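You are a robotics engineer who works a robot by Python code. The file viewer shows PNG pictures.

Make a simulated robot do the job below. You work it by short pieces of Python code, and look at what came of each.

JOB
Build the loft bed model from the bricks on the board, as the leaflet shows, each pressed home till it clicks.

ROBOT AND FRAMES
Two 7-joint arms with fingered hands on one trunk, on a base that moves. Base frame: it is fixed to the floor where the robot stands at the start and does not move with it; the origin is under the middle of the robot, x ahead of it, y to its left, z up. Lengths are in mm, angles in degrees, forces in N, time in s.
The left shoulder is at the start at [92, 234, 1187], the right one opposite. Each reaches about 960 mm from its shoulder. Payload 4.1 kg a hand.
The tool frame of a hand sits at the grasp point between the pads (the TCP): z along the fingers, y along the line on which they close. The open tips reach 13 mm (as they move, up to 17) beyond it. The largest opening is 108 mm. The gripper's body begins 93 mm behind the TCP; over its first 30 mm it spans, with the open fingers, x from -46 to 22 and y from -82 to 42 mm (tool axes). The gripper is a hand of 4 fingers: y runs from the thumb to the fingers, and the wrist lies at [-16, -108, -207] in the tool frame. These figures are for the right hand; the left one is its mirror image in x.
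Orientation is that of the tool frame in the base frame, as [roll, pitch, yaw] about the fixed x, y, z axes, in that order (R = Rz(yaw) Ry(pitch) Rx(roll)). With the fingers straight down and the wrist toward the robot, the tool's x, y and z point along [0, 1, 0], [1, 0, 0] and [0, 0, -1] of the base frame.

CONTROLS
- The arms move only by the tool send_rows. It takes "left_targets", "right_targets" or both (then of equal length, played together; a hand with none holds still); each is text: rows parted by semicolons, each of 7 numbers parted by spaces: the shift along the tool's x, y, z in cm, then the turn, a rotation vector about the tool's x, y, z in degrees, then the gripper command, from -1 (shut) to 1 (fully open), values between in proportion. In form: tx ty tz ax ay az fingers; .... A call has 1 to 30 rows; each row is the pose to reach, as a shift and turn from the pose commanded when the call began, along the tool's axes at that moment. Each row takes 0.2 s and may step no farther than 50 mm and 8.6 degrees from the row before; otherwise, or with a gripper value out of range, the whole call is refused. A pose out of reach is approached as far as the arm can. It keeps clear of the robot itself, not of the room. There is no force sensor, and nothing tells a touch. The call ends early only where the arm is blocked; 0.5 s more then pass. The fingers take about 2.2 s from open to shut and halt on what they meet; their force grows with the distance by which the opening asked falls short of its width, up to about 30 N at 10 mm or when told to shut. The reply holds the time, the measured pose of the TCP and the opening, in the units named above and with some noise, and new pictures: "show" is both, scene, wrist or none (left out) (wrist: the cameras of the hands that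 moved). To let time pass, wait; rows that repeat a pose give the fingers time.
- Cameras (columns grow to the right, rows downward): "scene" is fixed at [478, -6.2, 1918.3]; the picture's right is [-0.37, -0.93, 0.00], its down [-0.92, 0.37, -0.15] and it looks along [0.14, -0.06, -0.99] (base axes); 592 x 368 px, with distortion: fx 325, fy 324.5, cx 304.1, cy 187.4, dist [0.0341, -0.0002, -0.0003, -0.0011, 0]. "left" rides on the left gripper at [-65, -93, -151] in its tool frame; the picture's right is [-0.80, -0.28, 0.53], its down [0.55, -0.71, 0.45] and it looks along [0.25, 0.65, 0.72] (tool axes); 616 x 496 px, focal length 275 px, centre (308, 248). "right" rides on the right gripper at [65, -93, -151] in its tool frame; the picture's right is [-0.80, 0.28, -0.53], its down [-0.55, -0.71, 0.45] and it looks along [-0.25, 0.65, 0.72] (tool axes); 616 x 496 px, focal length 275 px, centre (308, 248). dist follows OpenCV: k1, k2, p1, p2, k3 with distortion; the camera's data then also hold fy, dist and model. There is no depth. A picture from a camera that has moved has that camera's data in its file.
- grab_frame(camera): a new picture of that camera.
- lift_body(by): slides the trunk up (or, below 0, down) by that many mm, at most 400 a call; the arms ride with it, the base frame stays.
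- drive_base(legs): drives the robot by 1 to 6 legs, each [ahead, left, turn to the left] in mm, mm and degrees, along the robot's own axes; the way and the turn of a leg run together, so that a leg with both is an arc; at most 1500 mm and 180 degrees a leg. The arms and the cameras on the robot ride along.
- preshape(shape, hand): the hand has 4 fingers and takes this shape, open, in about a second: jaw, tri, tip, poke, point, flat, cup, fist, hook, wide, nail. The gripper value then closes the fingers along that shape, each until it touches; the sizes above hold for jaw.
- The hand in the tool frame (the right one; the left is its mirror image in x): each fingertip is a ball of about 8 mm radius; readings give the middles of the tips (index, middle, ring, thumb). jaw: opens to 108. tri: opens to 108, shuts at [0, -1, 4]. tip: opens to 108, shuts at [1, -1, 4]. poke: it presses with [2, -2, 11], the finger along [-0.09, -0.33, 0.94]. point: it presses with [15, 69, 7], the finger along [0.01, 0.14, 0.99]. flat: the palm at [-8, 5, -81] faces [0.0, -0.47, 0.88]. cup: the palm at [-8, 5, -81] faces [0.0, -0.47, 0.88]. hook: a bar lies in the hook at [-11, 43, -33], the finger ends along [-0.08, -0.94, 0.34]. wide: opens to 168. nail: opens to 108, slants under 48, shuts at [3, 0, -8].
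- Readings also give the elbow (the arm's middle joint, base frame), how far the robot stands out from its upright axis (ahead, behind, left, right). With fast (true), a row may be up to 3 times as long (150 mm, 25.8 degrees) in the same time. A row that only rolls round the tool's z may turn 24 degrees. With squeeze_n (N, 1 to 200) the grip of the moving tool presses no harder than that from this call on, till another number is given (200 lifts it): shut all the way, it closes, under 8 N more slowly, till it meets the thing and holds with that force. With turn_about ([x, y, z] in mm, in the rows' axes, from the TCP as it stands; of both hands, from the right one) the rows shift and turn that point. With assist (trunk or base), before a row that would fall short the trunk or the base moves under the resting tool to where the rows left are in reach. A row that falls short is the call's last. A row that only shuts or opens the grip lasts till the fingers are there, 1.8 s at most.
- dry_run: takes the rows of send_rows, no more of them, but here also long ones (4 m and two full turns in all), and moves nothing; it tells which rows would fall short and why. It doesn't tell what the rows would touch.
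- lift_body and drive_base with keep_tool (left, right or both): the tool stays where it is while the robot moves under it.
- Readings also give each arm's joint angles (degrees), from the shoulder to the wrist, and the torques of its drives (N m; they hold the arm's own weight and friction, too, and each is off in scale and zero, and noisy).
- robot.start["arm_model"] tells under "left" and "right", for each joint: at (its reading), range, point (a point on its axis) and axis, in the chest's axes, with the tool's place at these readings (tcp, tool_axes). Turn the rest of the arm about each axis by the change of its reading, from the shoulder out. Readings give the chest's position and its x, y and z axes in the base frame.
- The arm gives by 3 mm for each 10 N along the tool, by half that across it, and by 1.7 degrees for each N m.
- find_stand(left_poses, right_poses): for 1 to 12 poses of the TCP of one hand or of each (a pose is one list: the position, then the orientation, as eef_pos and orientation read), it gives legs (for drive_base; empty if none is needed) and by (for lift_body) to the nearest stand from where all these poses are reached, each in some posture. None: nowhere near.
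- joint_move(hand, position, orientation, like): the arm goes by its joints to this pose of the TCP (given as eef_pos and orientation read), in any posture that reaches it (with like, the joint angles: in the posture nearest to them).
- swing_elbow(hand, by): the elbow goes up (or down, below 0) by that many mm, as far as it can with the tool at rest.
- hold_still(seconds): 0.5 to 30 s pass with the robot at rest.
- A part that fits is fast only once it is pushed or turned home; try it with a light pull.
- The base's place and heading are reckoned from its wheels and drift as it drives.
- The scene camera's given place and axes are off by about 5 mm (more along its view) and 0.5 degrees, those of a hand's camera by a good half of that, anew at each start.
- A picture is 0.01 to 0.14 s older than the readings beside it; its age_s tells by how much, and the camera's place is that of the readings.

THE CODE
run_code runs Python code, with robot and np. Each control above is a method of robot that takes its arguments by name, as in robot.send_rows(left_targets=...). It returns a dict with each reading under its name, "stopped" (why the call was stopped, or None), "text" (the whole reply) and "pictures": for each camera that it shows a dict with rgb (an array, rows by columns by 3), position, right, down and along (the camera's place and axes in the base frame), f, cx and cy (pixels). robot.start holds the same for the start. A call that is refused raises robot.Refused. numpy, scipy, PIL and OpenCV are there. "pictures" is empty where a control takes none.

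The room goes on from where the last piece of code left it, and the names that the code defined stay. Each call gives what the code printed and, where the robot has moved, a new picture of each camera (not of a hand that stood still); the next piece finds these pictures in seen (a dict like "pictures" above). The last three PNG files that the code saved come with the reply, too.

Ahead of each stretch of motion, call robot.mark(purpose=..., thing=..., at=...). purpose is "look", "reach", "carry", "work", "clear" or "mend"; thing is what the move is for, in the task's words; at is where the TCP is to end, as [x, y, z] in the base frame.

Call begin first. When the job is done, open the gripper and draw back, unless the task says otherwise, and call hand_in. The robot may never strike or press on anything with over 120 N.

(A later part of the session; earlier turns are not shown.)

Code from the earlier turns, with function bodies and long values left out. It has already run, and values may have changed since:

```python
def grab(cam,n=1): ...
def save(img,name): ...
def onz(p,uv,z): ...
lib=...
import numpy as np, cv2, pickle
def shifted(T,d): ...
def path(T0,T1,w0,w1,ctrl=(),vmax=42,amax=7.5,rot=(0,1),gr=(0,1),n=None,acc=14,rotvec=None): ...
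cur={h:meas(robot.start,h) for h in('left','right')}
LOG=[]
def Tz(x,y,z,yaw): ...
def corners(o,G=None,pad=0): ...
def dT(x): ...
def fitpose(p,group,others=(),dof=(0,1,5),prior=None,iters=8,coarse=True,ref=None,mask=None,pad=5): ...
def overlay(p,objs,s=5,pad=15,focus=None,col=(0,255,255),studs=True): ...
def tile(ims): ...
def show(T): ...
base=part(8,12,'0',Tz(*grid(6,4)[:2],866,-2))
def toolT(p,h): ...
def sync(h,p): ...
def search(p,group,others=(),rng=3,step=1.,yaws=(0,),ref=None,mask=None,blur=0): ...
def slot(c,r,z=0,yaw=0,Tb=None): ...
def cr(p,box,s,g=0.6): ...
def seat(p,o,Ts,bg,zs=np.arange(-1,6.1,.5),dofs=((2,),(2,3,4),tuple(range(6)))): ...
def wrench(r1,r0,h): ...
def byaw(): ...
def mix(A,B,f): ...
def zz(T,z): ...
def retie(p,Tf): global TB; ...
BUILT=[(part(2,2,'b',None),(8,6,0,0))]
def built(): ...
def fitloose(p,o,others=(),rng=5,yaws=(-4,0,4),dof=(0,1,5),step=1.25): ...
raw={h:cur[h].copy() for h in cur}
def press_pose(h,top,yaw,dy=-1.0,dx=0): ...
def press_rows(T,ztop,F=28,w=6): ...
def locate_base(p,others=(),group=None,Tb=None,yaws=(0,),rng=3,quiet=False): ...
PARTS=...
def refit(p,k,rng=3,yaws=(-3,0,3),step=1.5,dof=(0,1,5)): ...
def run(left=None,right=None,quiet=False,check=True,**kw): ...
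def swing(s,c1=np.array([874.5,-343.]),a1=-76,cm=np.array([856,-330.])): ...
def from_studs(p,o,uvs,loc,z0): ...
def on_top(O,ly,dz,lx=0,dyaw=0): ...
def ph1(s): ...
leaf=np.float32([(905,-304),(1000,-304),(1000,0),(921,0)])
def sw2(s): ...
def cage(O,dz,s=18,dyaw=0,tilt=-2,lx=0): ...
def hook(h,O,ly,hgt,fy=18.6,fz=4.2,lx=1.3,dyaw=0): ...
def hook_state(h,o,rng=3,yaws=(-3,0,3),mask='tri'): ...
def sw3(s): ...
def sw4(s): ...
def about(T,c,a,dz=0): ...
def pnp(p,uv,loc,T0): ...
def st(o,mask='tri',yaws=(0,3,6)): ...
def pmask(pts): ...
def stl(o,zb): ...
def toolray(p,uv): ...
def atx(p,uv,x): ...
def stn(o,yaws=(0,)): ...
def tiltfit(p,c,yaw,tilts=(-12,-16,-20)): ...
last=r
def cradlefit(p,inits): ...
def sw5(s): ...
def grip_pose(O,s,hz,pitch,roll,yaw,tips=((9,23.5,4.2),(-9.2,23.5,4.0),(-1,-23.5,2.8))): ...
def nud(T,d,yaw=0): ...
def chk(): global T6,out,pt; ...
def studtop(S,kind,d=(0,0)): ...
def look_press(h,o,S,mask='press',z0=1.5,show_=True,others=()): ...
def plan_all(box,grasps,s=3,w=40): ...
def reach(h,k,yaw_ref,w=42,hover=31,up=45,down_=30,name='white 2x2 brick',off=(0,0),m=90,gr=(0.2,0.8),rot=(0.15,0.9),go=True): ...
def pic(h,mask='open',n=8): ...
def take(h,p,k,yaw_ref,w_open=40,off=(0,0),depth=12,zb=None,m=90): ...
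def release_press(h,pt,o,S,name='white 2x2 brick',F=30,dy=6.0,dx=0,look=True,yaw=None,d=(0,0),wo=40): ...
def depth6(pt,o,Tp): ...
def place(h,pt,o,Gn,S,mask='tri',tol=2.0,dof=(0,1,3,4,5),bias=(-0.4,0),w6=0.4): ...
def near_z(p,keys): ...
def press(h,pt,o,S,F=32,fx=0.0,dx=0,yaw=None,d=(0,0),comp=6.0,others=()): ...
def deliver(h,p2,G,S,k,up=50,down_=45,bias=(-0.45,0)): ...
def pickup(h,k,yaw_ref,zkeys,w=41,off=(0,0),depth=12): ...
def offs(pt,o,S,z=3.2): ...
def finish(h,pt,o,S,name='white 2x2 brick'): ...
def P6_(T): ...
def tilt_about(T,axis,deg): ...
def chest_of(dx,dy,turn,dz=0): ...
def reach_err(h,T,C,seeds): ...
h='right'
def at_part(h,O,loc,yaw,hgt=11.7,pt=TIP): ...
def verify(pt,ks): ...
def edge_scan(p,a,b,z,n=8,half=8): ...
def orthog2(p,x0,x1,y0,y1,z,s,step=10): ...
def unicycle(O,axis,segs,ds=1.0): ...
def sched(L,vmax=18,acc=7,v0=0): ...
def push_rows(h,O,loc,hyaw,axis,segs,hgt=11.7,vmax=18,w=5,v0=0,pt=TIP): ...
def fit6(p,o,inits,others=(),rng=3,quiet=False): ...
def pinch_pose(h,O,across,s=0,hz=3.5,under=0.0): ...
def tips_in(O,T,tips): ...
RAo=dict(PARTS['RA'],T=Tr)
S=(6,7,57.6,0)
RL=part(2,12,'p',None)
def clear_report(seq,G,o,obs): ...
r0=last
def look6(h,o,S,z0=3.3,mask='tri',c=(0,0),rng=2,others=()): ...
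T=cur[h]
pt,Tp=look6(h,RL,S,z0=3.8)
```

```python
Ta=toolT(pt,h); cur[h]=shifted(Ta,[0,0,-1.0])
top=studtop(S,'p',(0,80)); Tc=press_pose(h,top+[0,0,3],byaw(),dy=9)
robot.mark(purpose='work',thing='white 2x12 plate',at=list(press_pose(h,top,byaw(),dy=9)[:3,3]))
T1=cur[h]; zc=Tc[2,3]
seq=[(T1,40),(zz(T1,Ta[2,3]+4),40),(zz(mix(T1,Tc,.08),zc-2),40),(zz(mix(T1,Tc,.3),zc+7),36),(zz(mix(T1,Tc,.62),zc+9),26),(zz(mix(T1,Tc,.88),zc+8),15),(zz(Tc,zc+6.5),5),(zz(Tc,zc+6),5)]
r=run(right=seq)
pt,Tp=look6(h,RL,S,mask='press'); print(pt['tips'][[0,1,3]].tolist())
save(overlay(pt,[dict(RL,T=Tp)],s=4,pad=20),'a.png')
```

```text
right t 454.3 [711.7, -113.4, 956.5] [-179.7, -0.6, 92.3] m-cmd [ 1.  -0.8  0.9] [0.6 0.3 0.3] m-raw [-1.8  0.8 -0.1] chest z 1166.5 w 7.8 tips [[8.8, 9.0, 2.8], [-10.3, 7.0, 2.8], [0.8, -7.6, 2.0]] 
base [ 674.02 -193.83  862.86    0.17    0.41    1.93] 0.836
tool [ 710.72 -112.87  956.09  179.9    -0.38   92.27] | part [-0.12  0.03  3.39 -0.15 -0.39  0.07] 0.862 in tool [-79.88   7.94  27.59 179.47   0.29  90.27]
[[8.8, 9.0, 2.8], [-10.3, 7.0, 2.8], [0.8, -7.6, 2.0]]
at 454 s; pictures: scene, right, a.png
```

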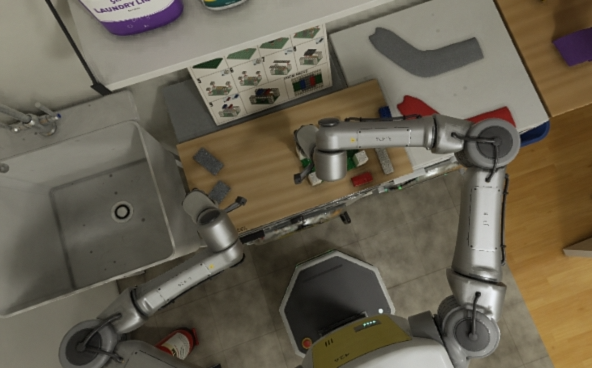

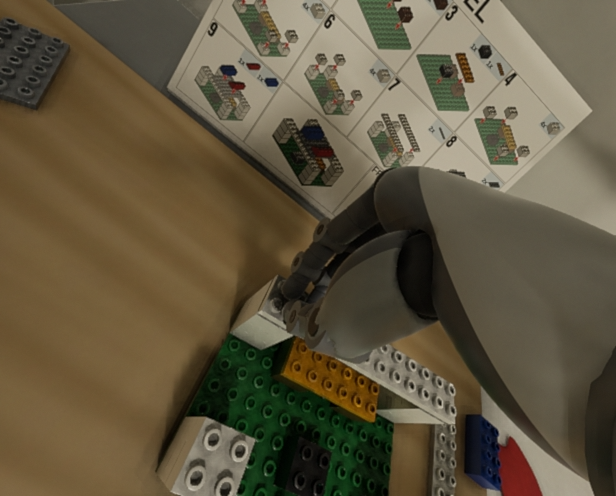

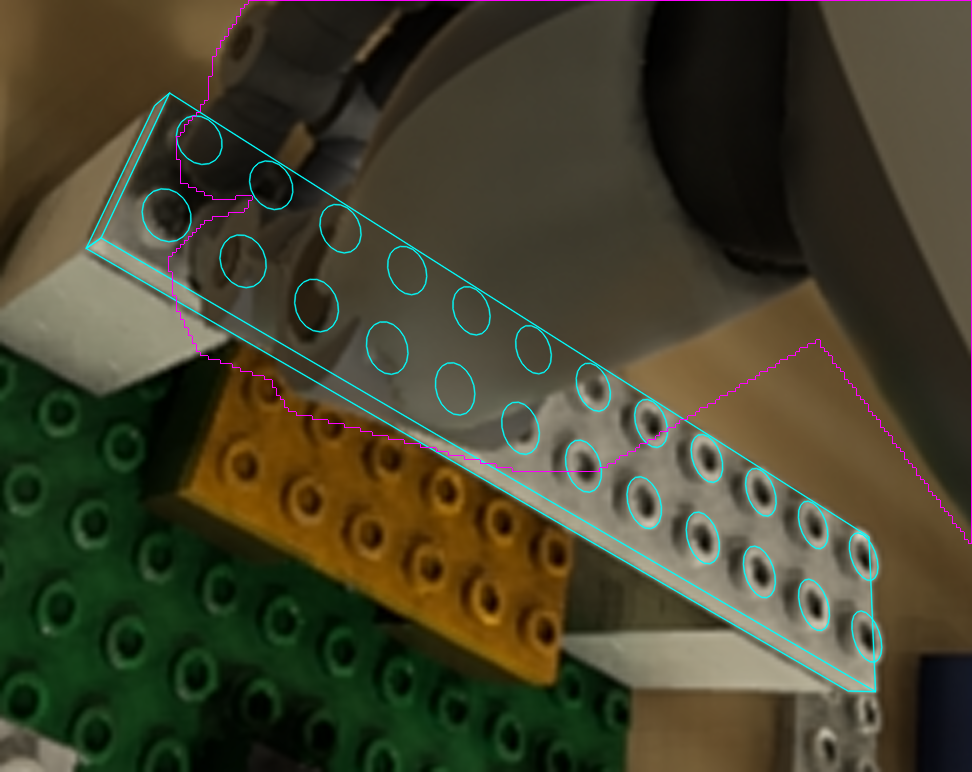

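```python
def press_at(h,pt,o,S,d,F=32,fx=0.0,yaw=None,comp=6.0,then=None):
    "press at d (part frame); then: the next place to hover over"
    sync(h,pt); top=studtop(S,o['kind'],d); yaw=byaw() if yaw is None else yaw
    dy=pt['tips'][:2,1].mean()-fx
    Tc=press_pose(h,top,yaw,dy=dy); Tp0=zz(mix(cur[h],Tc,0.9),cur[h][2,3]); z0=Tc[2,3]
    rows=press_rows(Tp0,top[2],F,5); back=-Tp0[:3,1]*comp
    rows=[(shifted(T,back*0.25*np.clip((z0+2-T[2,3])/10,0,1)),w) for T,w in rows]
    rows+=[(zz(shifted(Tp0,back*.45),z0-5),5),(zz(shifted(Tp0,back*.8),z0+0.5),5),(zz(shifted(Tp0,back),z0+6.5),5)]
    robot.mark(purpose='work',thing=o.get('name','plate'),at=list(Tc[:3,3]))
    r=run(**{h:rows})
    if then is not None:
        Tn=press_pose(h,studtop(S,o['kind'],then)+[0,0,9],yaw,dy=11.5); T=cur[h]
        robot.mark(purpose='work',thing=o.get('name','plate'),at=list(Tn[:3,3]-[0,0,9]))
        r=run(**{h:path(T,Tn,5,5,ctrl=[T[:3,3]+[0,0,10],Tn[:3,3]+[0,0,8]],acc=14)})
    return r
RL['name']='white 2x12 plate'
r=press_at(h,pt,RL,S,(0,80),then=(0,-80))
pt,Tp=look6(h,RL,S,mask='press',z0=1.7); print(pt['tips'][[0,1,3]].tolist())
save(overlay(pt,[dict(RL,T=Tp)],s=4,pad=20),'a.png')
```

```text
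right t 457.2 [705.5, -112.4, 953.6] [-179.5, -0.1, 91.7] m-cmd [0.3 0.4 0.5] [ 0.   0.5 -0.3] m-raw [-2.5  1.7 -0. ] chest z 1166.5 w 4.5 tips [[8.7, 9.7, 3.6], [-8.8, 10.9, 5.1], [1.0, -10.9, 3.1]] 
right t 458.9 [712.4, -273.7, 955.0] [-179.5, -0.1, 91.8] m-cmd [-0.8 -1.1 -0.6] [ 0.1  0.5 -0.1] m-raw [-3.5  0.1 -0.9] chest z 1166.0 w 5.9 tips [[8.7, 9.7, 3.6], [-10.1, 11.8, 4.2], [1.0, -10.9, 3.1]] 
base [ 674.38 -194.25  861.85   -0.16    0.16    1.91] 0.754
tool [ 712.27 -274.3   956.39 -179.71   -0.22   91.76] | part [-0.1  -0.12  2.19 -1.3  -0.8  -0.09] 0.861 in tool [ 81.06  12.64  29.85 178.49   1.09  89.92]
[[8.7, 9.7, 3.6], [-10.1, 11.8, 4.2], [1.0, -10.9, 3.1]]
at 459 s; pictures: scene, right, a.png
```

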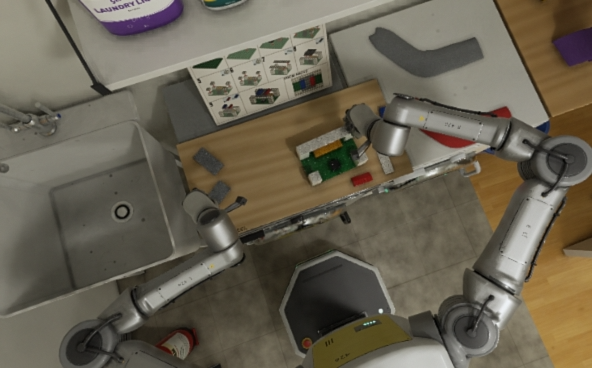

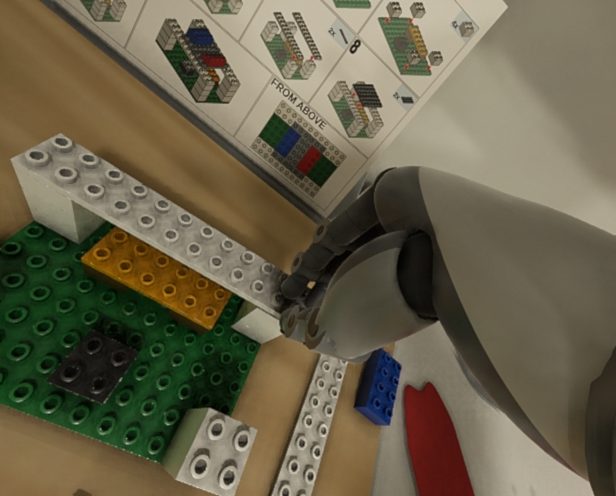

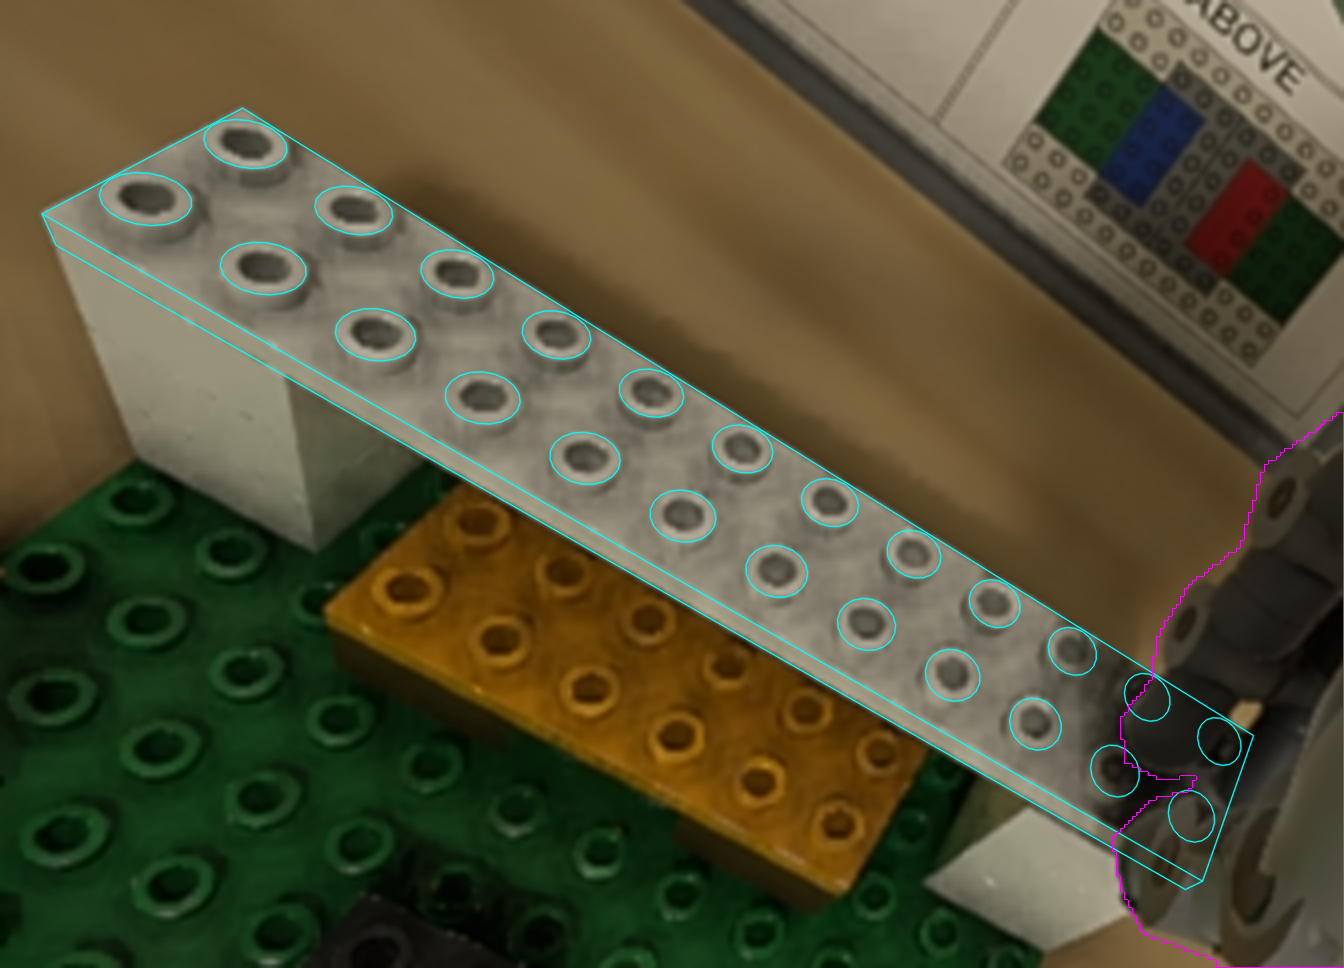

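```python
r=press_at(h,pt,RL,S,(0,-80))
pt,Tp=look6(h,RL,S,mask='press',z0=0.5); print(pt['tips'][[0,1,3]].tolist())
seat(pt,RL,slot(*S),[base]+built(),dofs=((2,),(2,3,4)))
save(cr(pt,(0,110,330,380),4),'a.png')
```

```text
right t 461.6 [710.0, -271.7, 951.7] [-179.9, 0.0, 91.8] m-cmd [ 1.9  1.6 -1.4] [-0.   0.1 -0.1] m-raw [-1.7  1.1 -0.9] chest z 1167.2 w 4.0 tips [[8.6, 10.2, 5.4], [-9.2, 10.3, 5.8], [1.0, -10.9, 3.1]] 
base [ 672.58 -192.9   862.36    0.      0.23    1.21] 0.727
tool [ 709.19 -272.36  951.97  179.87    0.03   91.79] | part [ 0.05 -0.04  0.1   0.08 -0.81 -0.08] 0.873 in tool [  80.05   13.87   27.26 -179.9     0.69   90.66]
[[8.6, 10.2, 5.4], [-9.2, 10.3, 5.8], [1.0, -10.9, 3.1]]
  seat (2,) [ 0.   0.   0.1  0.   0.  -0. ] 0.861 [0.01]
  seat (2, 3, 4) [ 0.    0.    0.1   0.15 -0.52 -0.  ] 0.869 [0.02 0.01 0.04]
at 462 s; pictures: scene, right, a.png
```

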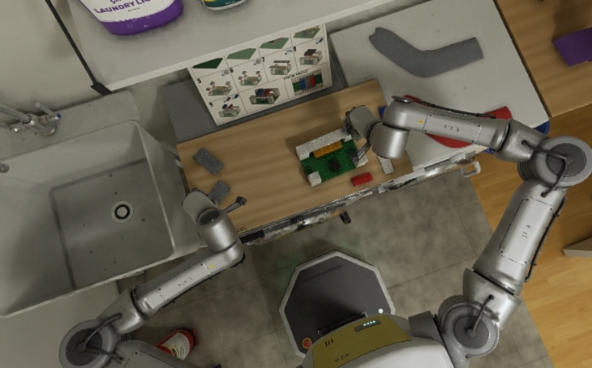

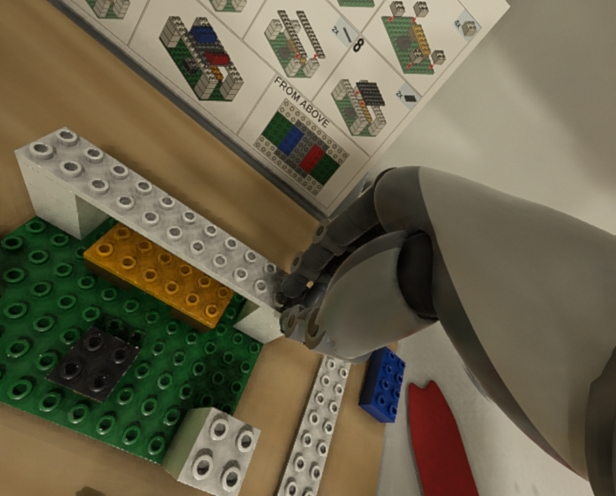

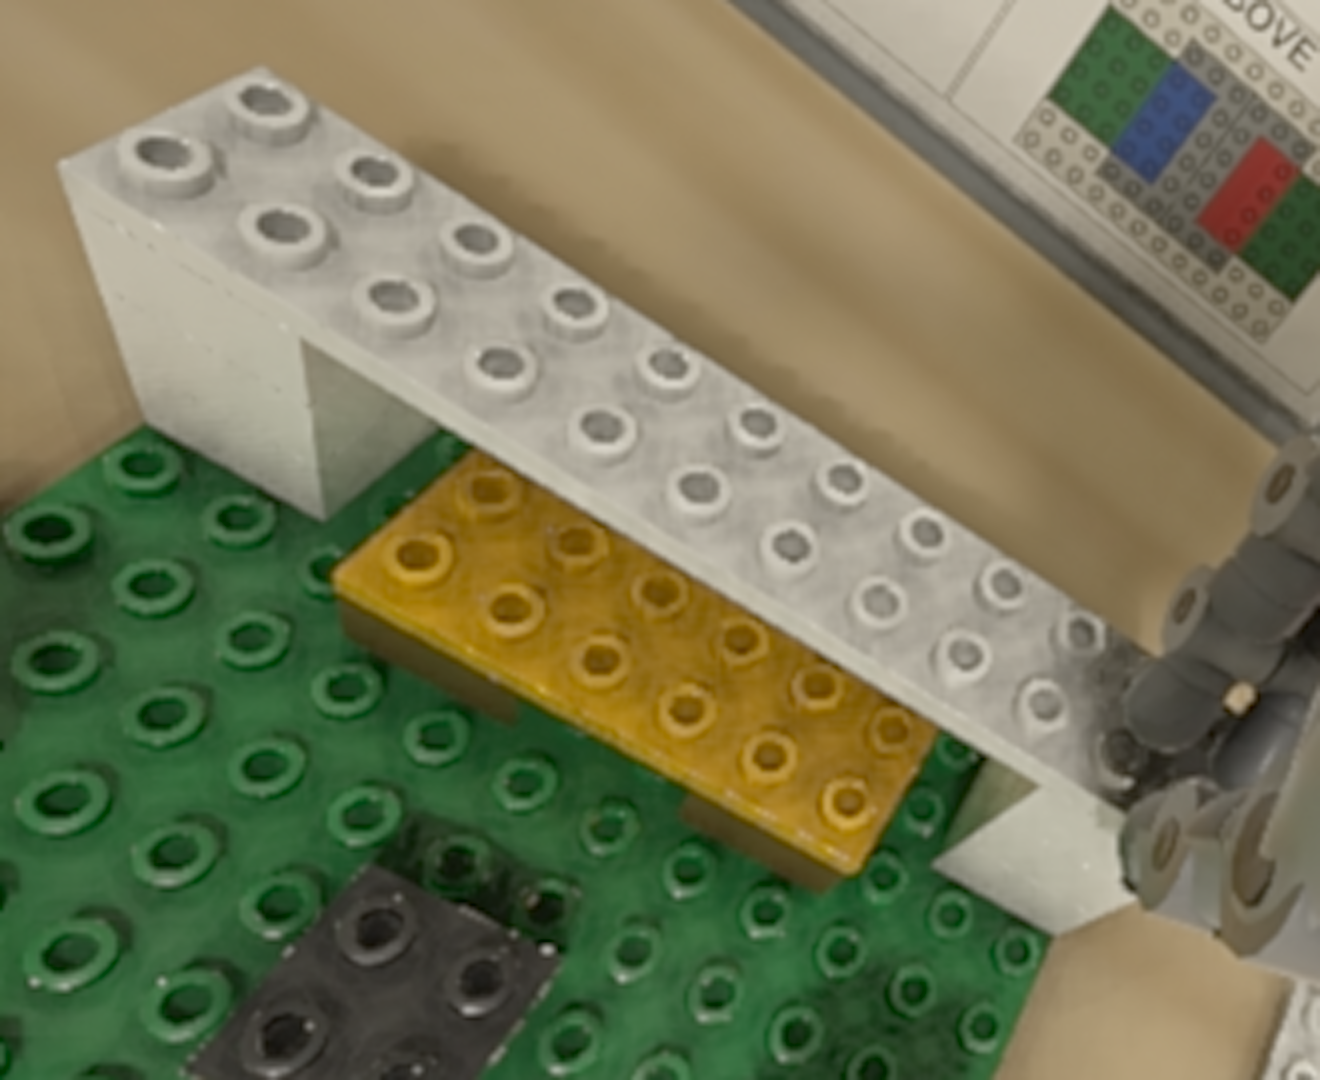

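```python
BUILT.append((RL,S)); sync(h,pt); T=cur[h]
O=zz(PARTS['RB']['T'],861.6); SK=-6.3
T0=at_part(h,O,(-95.9-5.3-7,0),SK); Th=shifted(T0,[0,0,22])
seq=path(T,Th,5,5,ctrl=[T[:3,3]+[-5,-15,18],Th[:3,3]+[25,-5,65]],rot=(.15,.9),acc=12)
print([s[0][:3,3].round(0).tolist() for s in seq])
robot.mark(purpose='reach',thing='white 2x12 plate',at=list(T0[:3,3]))
r=run(right=seq)
p=pic(h,'press'); refit(p,'RB',rng=3,yaws=(-1,0,1),dof=(0,1,2,5)); RC8=p
Tf=locate_base(p,[],built()); pt=retie(p,Tf); verify(pt,[14,16])
save(overlay(p,[PARTS['RB']],s=4,pad=25),'a.png')
```

```text
[[706.0, -276.0, 955.0], [693.0, -286.0, 959.0], [669.0, -300.0, 961.0], [633.0, -317.0, 958.0], [598.0, -333.0, 950.0], [564.0, -346.0, 936.0], [542.0, -352.0, 919.0], [532.0, -353.0, 905.0], [530.0, -353.0, 900.0]]
right t 463.7 [529.0, -354.1, 901.2] [-179.9, 0.0, 81.3] m-cmd [-0.9 -1.3  1.5] [0.  0.1 0.3] m-raw [-3.3 -0.  -0.7] chest z 1168.7 w 4.8 tips [[9.0, 9.5, 4.8], [-9.7, 9.7, 5.0], [1.0, -10.9, 3.1]] 
RB  loose [ 649.86 -359.67  860.1     0.      0.     -2.7 ] 0.76 [0.09 0.05 0.09 0.03]
base [ 672.41 -191.6   862.71    0.01    0.05    1.11] 0.826
(11, 1, 38.4, 0)  seat (2,) [ 0.    0.    0.38  0.    0.   -0.  ] 0.91 [0.03]
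  seat (2, 3, 4) [ 0.    0.    0.49  0.25 -0.82 -0.  ] 0.91 [0.04 0.06 0.13]
(6, 7, 57.6, 0)  seat (2,) [ 0.    0.   -0.06  0.    0.   -0.  ] 0.735 [0.03]
  seat (2, 3, 4) [ 0.    0.    0.12  0.24  0.03 -0.  ] 0.746 [0.05 0.04 0.09]
at 464 s; pictures: scene, right, a.png
```

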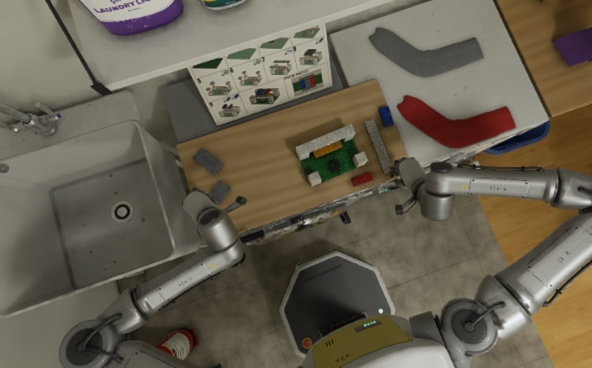

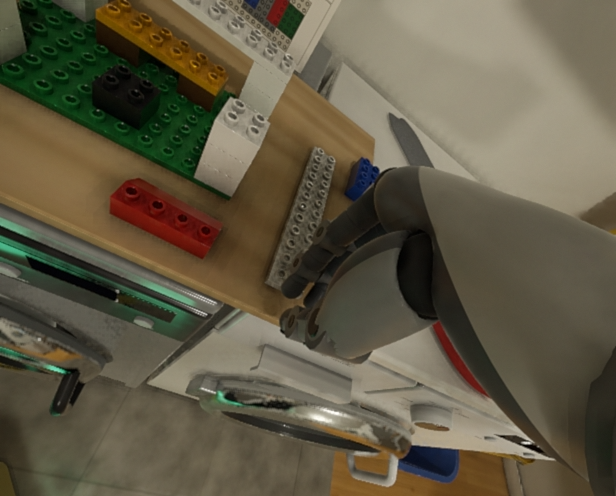

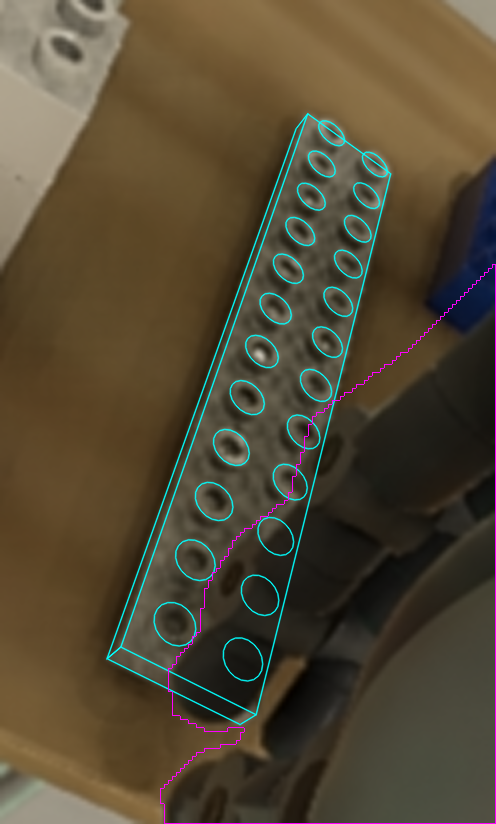

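```python
O=fitloose(p,dict(PARTS['RB'],T=zz(PARTS['RB']['T'],861.8)),rng=2,step=1,yaws=(0,))['T']; sync(h,p); T=cur[h]
T0=at_part(h,O,(-95.9-5.3-5,0),SK); T1=at_part(h,O,(-95.9-5.3,0),SK)
rows,Oe=push_rows(h,O,(-95.9-5.3,0),SK,0,[(150,0)],v0=4,vmax=22); print(show(Oe))
robot.mark(purpose='work',thing='white 2x12 plate',at=[787,-366,878])
r=run(right=[(zz(mix(T,T0,.6),T[2,3]-6),5),(zz(T0,T0[2,3]+7),5),(zz(T0,T0[2,3]+1),5),(T1,5)]+rows)
p=pic(h,'press')
def fit_pushed(p,o,Oe,piv,z=861.6):
    "search over headings about the pushed end"
    best=None
    for a in np.arange(-12,12.1,2):
        T0=Oe@Tz(piv[0],piv[1],0,a)@Tz(-piv[0],-piv[1],0,0); T0=zz(T0,z)
        T0=search(p,[dict(o,T=T0)],[],rng=3,step=1.5); T,I,e=fitpose(p,[dict(o,T=T0)],[],dof=(0,1,5),coarse=False,iters=5)
        if best is None or e>best[0]: best=(e,T)
    print('  pushed',show(best[1]),round(best[0],2),'tips',tips_in(best[1],toolT(p,p['h']),p['tips'])); return best[1]
PARTS['RB']['T']=fit_pushed(p,PARTS['RB'],Oe,(-96,0))
print('edge',edge_scan(p,(876.5,-425),(878,-400),861.6,3).round(1).tolist(),edge_scan(p,(881,-335),(884,-280),861.6,4).round(1).tolist())
save(overlay(p,[PARTS['RB']],s=4,pad=35),'a.png')
```

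```text
loose [ 648.11 -358.94  861.8     0.      0.     -2.72] 0.72 [0.05 0.04 0.04]
[ 797.94 -366.05  861.8     0.      0.     -2.72]
right t 467.0 [687.5, -359.3, 876.8] [-179.9, 0.2, 80.9] m-cmd [ 1.3  0.3 -1.1] [-0.2  0.1 -0.1] m-raw [-1.7  1.  -0.2] chest z 1170.3 w 4.4 tips [[9.0, 9.5, 4.8], [-9.7, 9.7, 5.0], [1.0, -10.9, 3.1]] 
  pushed [ 797.5  -366.55  861.6     0.      0.     -5.25] 0.67 tips [[-100.5, 5.8, 10.5], [-101.6, -12.8, 10.3], [-121.4, -0.8, 12.2]]
edge [[871.3, -424.7], [872.3, -412.2], [872.3, -399.7]] [[876.8, -334.8], [879.0, -316.5], [881.3, -298.2], [881.5, -279.9]]
at 467 s; pictures: scene, right, a.png
```

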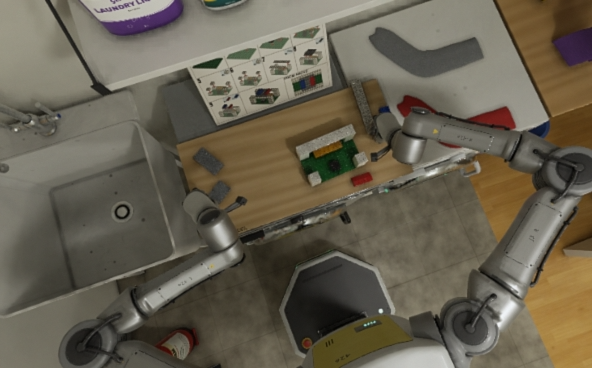

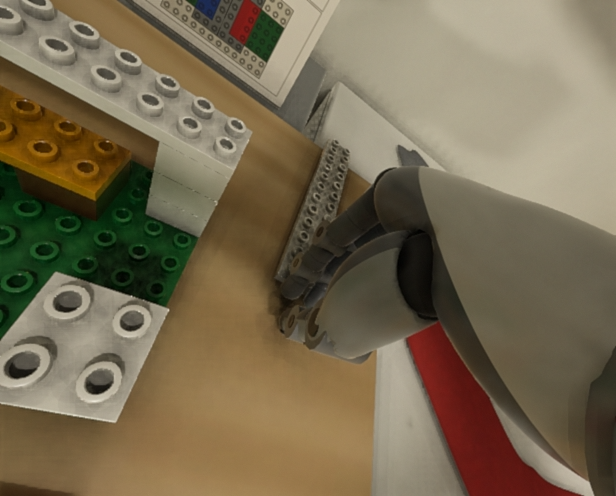

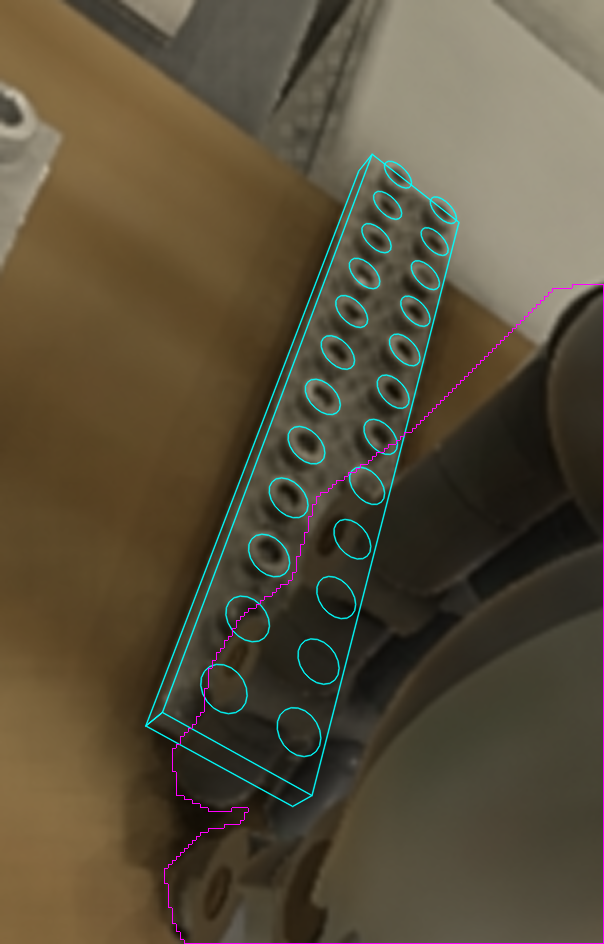

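```python
O=PARTS['RB']['T']; sync(h,p); T=cur[h]
Grel=np.linalg.inv(O)@shifted(T,[0,0,0.8]); Os,s=unicycle(O,0,[(100.5,4.0)]); print(show(Os[-1]))
rows=[(Os[int(np.argmin(abs(s-x)))]@Grel,5) for x in sched(s[-1],20,6)]
Te=rows[-1][0]
r=run(right=rows+[(shifted(Te,[0,0,z]),5) for z in (3,7,13,21,28,32)])
p=pic(h,'press'); RC9=p; RBo=PARTS['RB']
Tr=fit6(p,RBo,[Os[-1]@dT([0,0,-2,0,6,0]),Os[-1]@dT([0,0,-2,0,6,3]),Os[-1]@dT([0,0,-2,0,6,-3])]); RBo['T']=Tr
print(corners(RBo)[::2,:3].round(1))
print('edge',edge_scan(p,(876.5,-425),(878,-405),861.6,3).round(1).tolist(),edge_scan(p,(881,-335),(884,-280),861.6,4).round(1).tolist())
save(overlay(p,[RBo],s=5,pad=25),'a.png')
```

```text
[ 897.82 -372.25  861.6     0.      0.     -1.25]
right t 470.2 [787.0, -374.9, 908.5] [-179.7, 0.2, 84.8] m-cmd [-0.2 -2.6 -1.2] [-0.   0.1 -0.1] m-raw [-2.4 -1.3 -1. ] chest z 1170.3 w 4.4 tips [[9.0, 9.5, 4.8], [-9.7, 9.7, 5.0], [1.0, -10.9, 3.1]] 
  fit6 [ 896.42 -373.27  858.55   -0.49    6.43   -2.57] 0.729 [0.12 0.07 0.11 0.13 0.05 0.04]
  fit6 [ 896.87 -373.37  858.1    -0.09    6.27   -2.54] 0.716 [0.12 0.07 0.11 0.14 0.05 0.04]
  fit6 [ 897.14 -373.48  857.79   -0.07    6.18   -2.49] 0.718 [0.12 0.07 0.11 0.13 0.05 0.04]
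[[ 800.4 -385.   869.4]
 [ 801.8 -353.   869.2]
 [ 991.  -393.5  847.9]
 [ 992.4 -361.6  847.7]]
edge [[878.0, -425.1], [880.0, -415.2], [879.7, -405.1]] [[877.5, -334.8], [880.5, -316.6], [881.3, -298.2], [882.0, -279.9]]
at 470 s; pictures: scene, right, a.png
```

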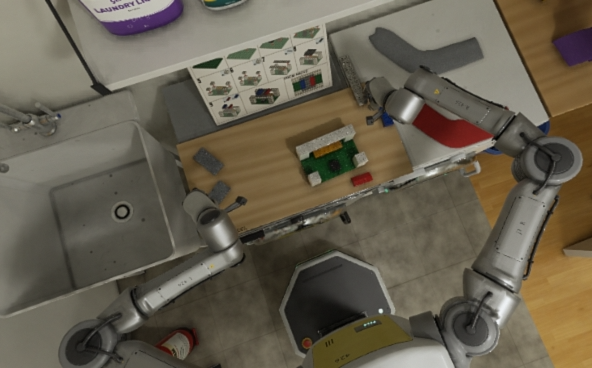

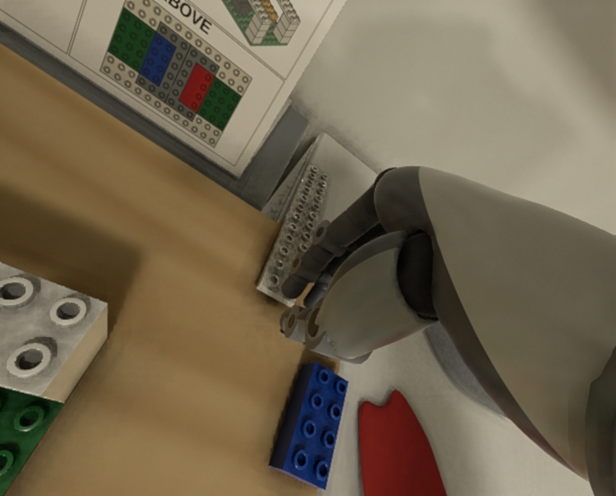

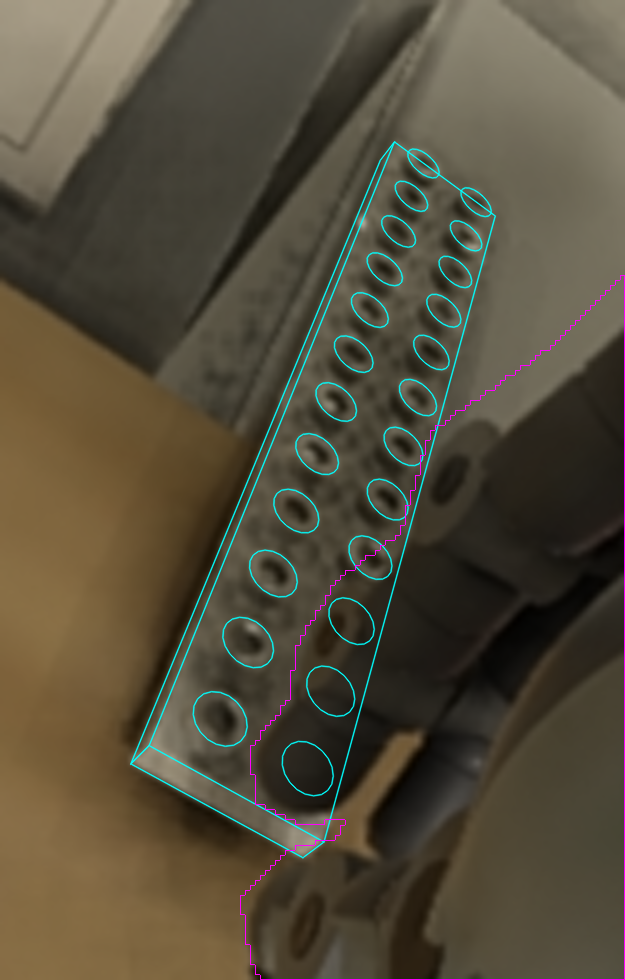

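```python
import inspect
robot.mark(purpose='reach',thing='white 2x12 plate',at=[893,-373,862])
r=robot.drive_base(legs=[[75,10,-6]]); last=r
print(r['text'][:1800])
```

```text
clock: 471.8
left_eef_pos: [762.4, 153.9, 944.6]
left_orientation: [-180.0, -0.3, 115.2]
left_grip_width: 4.1
left_shape: tri
left_fingertips: [[-9.3, 10.0, 5.8], [9.0, 10.8, 4.9], [25.8, -6.9, -60.3], [-0.9, -11.2, 2.4]]
left_joint angles: [68.7, 64.8, -75.1, 131.4, 47.0, -96.1, 112.9]
left_joint torques: [22.0, 9.51, 9.87, 0.33, -1.07, -0.52, 0.13]
left_elbow: [551.6, 452.6, 1170.4]
right_eef_pos: [824.3, -441.3, 908.5]
right_orientation: [-179.7, 0.2, 78.8]
right_grip_width: 4.4
right_shape: tri
right_fingertips: [[9.0, 9.5, 4.8], [-9.7, 9.7, 5.0], [-26.8, -7.5, -60.6], [1.0, -10.9, 3.1]]
right_joint angles: [78.7, 70.3, -86.1, 84.3, -108.6, 47.0, -132.4]
right_joint torques: [22.43, 9.9, 13.74, -0.2, 0.57, -0.59, 0.17]
right_elbow: [429.0, -580.8, 1227.2]
trunk travel left (down, up): [-677.0, 263.0]
robot x, y, heading: [142.4, -20.5, -5.6]
stands out: [772.0, 289.0, 585.0, 602.0]
chest position: [151.5, -24.5, 1170.6]
chest axes: [[0.9946, -0.1033, -0.0055], [0.1033, 0.9947, 0.0005], [0.0055, -0.0011, 1.0]]
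at 472 s; pictures: scene, right, left
```

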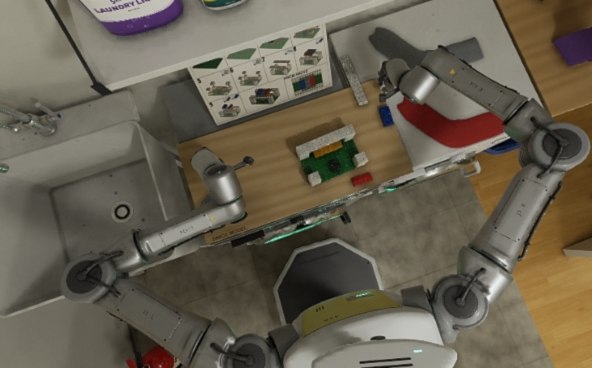

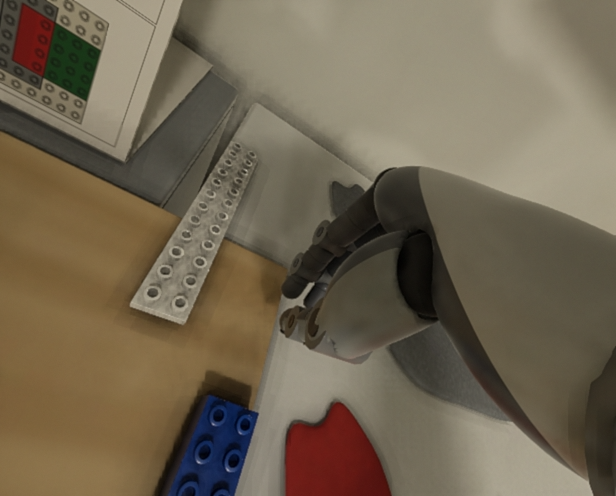

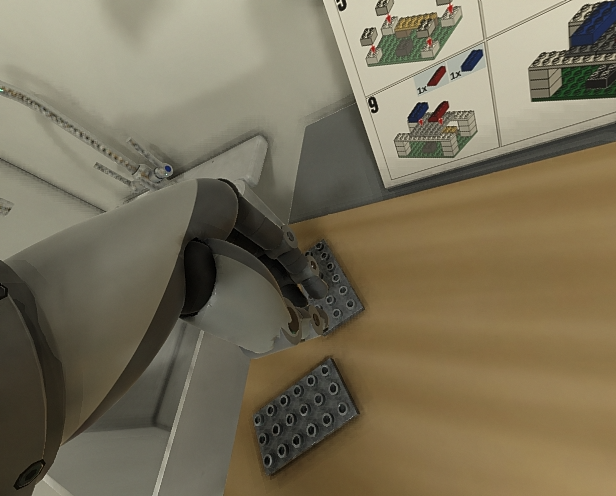

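```python
print(type(raw), raw if not isinstance(raw,dict) else {k:(show(v) if hasattr(v,'shape') else v) for k,v in raw.items()})
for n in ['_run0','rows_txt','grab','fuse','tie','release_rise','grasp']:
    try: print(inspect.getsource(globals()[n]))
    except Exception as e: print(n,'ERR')
try: print(lib[:5000])
except Exception as e: print(e)
```

```text
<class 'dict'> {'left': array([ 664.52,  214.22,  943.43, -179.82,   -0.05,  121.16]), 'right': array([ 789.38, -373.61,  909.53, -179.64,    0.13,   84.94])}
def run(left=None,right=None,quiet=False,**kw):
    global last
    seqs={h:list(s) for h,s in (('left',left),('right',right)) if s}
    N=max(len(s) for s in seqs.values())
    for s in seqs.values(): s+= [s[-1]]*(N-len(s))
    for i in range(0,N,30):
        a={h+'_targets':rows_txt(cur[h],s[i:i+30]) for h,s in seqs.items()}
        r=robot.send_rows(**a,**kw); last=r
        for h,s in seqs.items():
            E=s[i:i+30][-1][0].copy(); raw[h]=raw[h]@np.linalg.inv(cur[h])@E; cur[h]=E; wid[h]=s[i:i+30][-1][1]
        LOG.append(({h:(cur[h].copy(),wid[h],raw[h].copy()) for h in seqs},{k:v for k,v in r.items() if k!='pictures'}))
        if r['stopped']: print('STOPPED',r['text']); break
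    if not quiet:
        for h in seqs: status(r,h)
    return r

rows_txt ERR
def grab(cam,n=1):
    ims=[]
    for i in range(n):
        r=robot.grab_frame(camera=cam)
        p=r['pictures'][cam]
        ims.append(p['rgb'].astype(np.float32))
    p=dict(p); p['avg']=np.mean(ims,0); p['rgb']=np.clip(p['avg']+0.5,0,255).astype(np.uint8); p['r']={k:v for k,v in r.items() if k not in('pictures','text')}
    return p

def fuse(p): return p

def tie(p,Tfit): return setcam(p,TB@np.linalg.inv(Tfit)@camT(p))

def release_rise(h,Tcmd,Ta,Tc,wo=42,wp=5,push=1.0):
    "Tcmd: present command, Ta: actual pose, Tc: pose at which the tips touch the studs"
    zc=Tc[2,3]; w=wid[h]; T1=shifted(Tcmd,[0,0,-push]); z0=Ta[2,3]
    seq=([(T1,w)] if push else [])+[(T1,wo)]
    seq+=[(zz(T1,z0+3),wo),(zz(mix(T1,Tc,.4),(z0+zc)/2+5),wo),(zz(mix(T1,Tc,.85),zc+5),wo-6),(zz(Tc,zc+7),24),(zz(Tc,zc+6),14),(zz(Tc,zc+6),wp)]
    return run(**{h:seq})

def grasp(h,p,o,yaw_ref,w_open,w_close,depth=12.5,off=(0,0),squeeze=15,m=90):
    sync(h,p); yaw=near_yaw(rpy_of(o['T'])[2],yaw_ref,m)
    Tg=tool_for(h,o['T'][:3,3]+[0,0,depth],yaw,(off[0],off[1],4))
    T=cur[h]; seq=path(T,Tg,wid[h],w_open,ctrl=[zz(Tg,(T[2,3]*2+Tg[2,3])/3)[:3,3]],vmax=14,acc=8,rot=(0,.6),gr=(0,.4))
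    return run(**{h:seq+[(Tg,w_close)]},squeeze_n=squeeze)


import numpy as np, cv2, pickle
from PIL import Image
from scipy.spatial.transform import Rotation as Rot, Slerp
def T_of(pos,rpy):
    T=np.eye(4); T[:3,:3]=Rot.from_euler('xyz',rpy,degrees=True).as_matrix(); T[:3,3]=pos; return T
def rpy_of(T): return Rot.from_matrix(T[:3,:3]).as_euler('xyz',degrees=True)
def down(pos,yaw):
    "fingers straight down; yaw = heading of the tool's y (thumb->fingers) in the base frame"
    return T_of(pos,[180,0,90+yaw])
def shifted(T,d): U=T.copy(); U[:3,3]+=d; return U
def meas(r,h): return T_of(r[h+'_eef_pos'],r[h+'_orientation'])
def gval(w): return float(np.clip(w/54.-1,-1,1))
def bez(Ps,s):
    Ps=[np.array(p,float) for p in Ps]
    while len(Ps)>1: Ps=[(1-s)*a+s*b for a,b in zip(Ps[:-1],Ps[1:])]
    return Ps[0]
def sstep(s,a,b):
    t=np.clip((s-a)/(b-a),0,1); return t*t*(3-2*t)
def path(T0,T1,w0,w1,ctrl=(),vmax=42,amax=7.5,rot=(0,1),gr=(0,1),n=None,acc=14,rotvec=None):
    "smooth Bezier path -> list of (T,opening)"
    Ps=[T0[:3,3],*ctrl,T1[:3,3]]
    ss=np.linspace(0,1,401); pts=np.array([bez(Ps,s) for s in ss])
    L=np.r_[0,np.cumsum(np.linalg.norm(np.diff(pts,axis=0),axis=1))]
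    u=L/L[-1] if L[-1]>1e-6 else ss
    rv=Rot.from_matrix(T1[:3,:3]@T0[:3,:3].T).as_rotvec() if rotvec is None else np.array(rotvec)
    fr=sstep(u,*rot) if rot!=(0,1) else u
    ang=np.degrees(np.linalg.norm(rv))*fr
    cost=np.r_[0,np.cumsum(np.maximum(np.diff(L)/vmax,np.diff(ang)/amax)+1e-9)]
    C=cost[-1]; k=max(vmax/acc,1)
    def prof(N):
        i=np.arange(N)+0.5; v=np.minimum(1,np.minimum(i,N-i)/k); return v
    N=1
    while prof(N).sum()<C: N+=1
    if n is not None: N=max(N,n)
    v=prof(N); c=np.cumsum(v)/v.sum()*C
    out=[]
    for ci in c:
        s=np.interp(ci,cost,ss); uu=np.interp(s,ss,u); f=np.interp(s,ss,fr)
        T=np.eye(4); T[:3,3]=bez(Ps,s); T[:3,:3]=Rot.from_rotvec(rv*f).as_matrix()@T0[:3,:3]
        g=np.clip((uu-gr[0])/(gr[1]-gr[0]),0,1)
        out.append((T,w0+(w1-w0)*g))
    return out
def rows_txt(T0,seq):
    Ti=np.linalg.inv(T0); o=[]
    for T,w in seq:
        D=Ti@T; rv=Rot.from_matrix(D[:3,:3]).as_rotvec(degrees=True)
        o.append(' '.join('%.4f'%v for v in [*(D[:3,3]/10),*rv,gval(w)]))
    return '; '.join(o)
at 472 s; pictures: none, as the robot has not moved
```

```python
pR=pic('right','press'); pL=pic('left','press')
for h,p in (('right',pR),('left',pL)):
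    sync(h,p); raw[h]=cur[h].copy(); print(h,show(cur[h]))
Trb=fit6(pR,RBo,[RBo['T']],rng=7.5)
print(show(RBo['T']))
refit(pR,'Blue',rng=6)
refit(pL,'G2',rng=6); refit(pL,'G1',rng=6)
E=edge_scan(pR,(878,-300),(876,-350),861.5); print(E.round(1))
E=edge_scan(pR,(876,-400),(875,-435),861.5,n=4); print(E.round(1))
save(tile([overlay(pR,[dict(RBo,T=Trb)],s=3,pad=25),overlay(pL,[PARTS['G1'],PARTS['G2']],s=3,pad=25)]),'a.png')
```

```text
right [ 823.19 -441.03  908.69 -179.62    0.25   78.78]
left [ 762.26  154.16  944.26 -179.9    -0.25  115.22]
  fit6 [ 895.79 -371.54  859.45    0.17    6.43   -2.49] 0.803 [0.06 0.02 0.07 0.08 0.03 0.02]
[ 896.42 -373.27  858.55   -0.49    6.43   -2.57]
Blue  loose [ 732.46 -420.32  862.      0.      0.     -6.73] 0.77 [0.02 0.02 0.06]
G2  loose [694.79 204.36 862.     0.     0.   -57.56] 0.77 [0.01 0.02 0.03]
G1  loose [812.76 189.57 862.     0.     0.    28.93] 0.69 [0.04 0.04 0.06]
[[ 881.  -300.1]
 [ 880.7 -307.3]
 [ 880.4 -314.4]
 [ 880.1 -321.5]
 [ 879.6 -328.7]
 [ 879.6 -335.8]
 [ 878.  -342.9]
 [ 877.5 -350.1]]
[[ 876.2 -400. ]
 [ 875.2 -411.7]
 [ 875.1 -423.3]
 [ 873.5 -435. ]]
at 472 s; pictures: a.png
```

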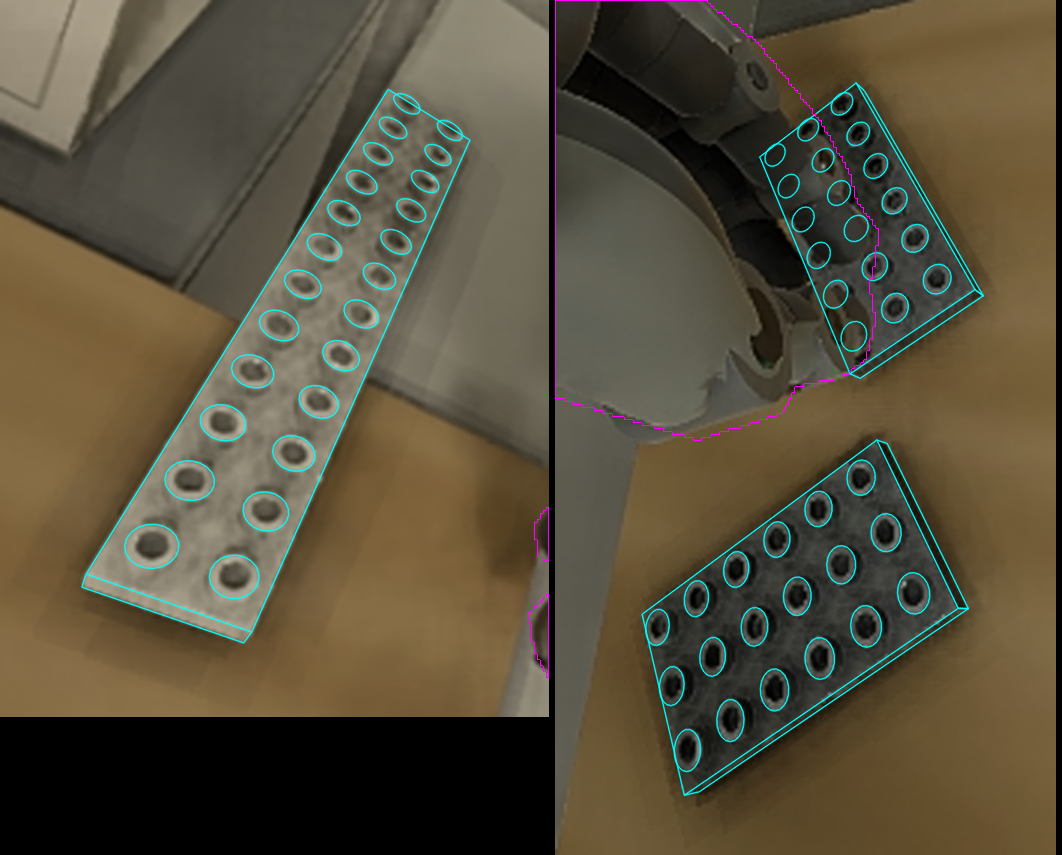

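```python
RBo=dict(RBo,T=Trb); PARTS['RB']=RBo
print('leaf',leaf if not isinstance(leaf,dict) else {k:(v if not hasattr(v,'shape') else v.round(1).tolist()) for k,v in leaf.items()})
print('RA',show(RAo['T']))
for i,(a,b) in enumerate(LOG[-22:]):
    if 'right' in a: print(len(LOG)-22+i,show(a['right'][0]),a['right'][1])
Tg=pinch_pose('right',Trb,-90,s=-2,hz=3.3,under=1); print(show(Tg)); print('cam',(Tg@[65,-93,-151,1])[:3].round(), 'wrist',(Tg@[-16,-108,-207,1])[:3].round())
# leaflet corners in scene view
pS=grab('scene',4)
for uv in [(189,68),(322,27),(333,89),(217,127)]:
    print(uv,[onz(pS,uv,z).round() for z in (862,950,1030)])
save(orthog2(pR,840,1060,-420,-220,862,4),'a.png')
```

```text
leaf [[ 905. -304.]
 [1000. -304.]
 [1000.    0.]
 [ 921.    0.]]
RA [ 830.36 -467.78  858.8     5.99   -0.28   -4.38]
190 [ 743.33 -323.64  902.1   180.      0.     86.96] 5.0
191 [ 776.59 -326.49  878.7   180.      0.     86.88] 5
192 [ 792.81 -178.67  899.7   180.      0.      6.3 ] 5.0
193 [ 815.67 -308.55  877.4   180.      0.      0.45] 5
194 [ 838.26 -351.93  900.7  -179.88    0.39  -11.2 ] 5
195 [ 830.19 -465.77  890.64 -179.88   -5.01   85.67] 40.0
196 [ 831.47 -469.19  865.65  179.52   -4.91   85.68] 39.0
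197 [ 829.45 -470.94  865.04  179.63   -4.91   85.75] 18
198 [ 829.45 -470.94  890.04  179.63   -4.91   85.75] 18
199 [ 723.22 -195.69  943.75  179.05    0.09   91.13] 18.0
200 [ 723.61 -195.79  936.74  178.93    1.17   90.34] 18.0
201 [ 722.79 -195.53  931.18  179.03    0.95   90.48] 18.0
202 [ 722.79 -194.73  930.88  179.03    0.95   91.28] 18
203 [ 723.29 -194.73  933.28  179.03    0.95   91.38] 18
204 [ 722.99 -193.78  931.78  179.03    0.95   91.78] 18
205 [ 710.72 -112.65  955.6   180.      0.     91.98] 5
206 [ 705.24 -112.77  953.1   179.99   -0.04   91.97] 5
207 [ 713.19 -272.56  955.6  -180.     -0.     91.93] 5.0
208 [ 708.08 -273.29  953.1  -179.97   -0.02   91.9 ] 5
209 [ 529.89 -352.8   899.7   180.      0.     80.99] 5.0
210 [ 686.19 -359.56  877.9   180.      0.     80.98] 5
211 [ 787.19 -372.31  909.71 -179.82    0.16   84.86] 5
[ 895.41 -371.55  866.45 -179.85    5.43   -2.49]
cam [ 978. -282. 1011.] wrist [ 904. -264. 1074.]
(189, 68) [array([1167.,  145.,  862.]), array([1110.,  133.,  950.]), array([1058.,  121., 1030.])]
(322, 27) [array([1140., -341.,  862.]), array([1085., -313.,  950.]), array([1035., -287., 1030.])]
(333, 89) [array([ 913., -288.,  862.]), array([ 876., -265.,  950.]), array([ 843., -243., 1030.])]
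(217, 127) [array([932., 128., 862.]), array([894., 117., 950.]), array([ 860.,  107., 1030.])]
at 472 s; pictures: a.png
```

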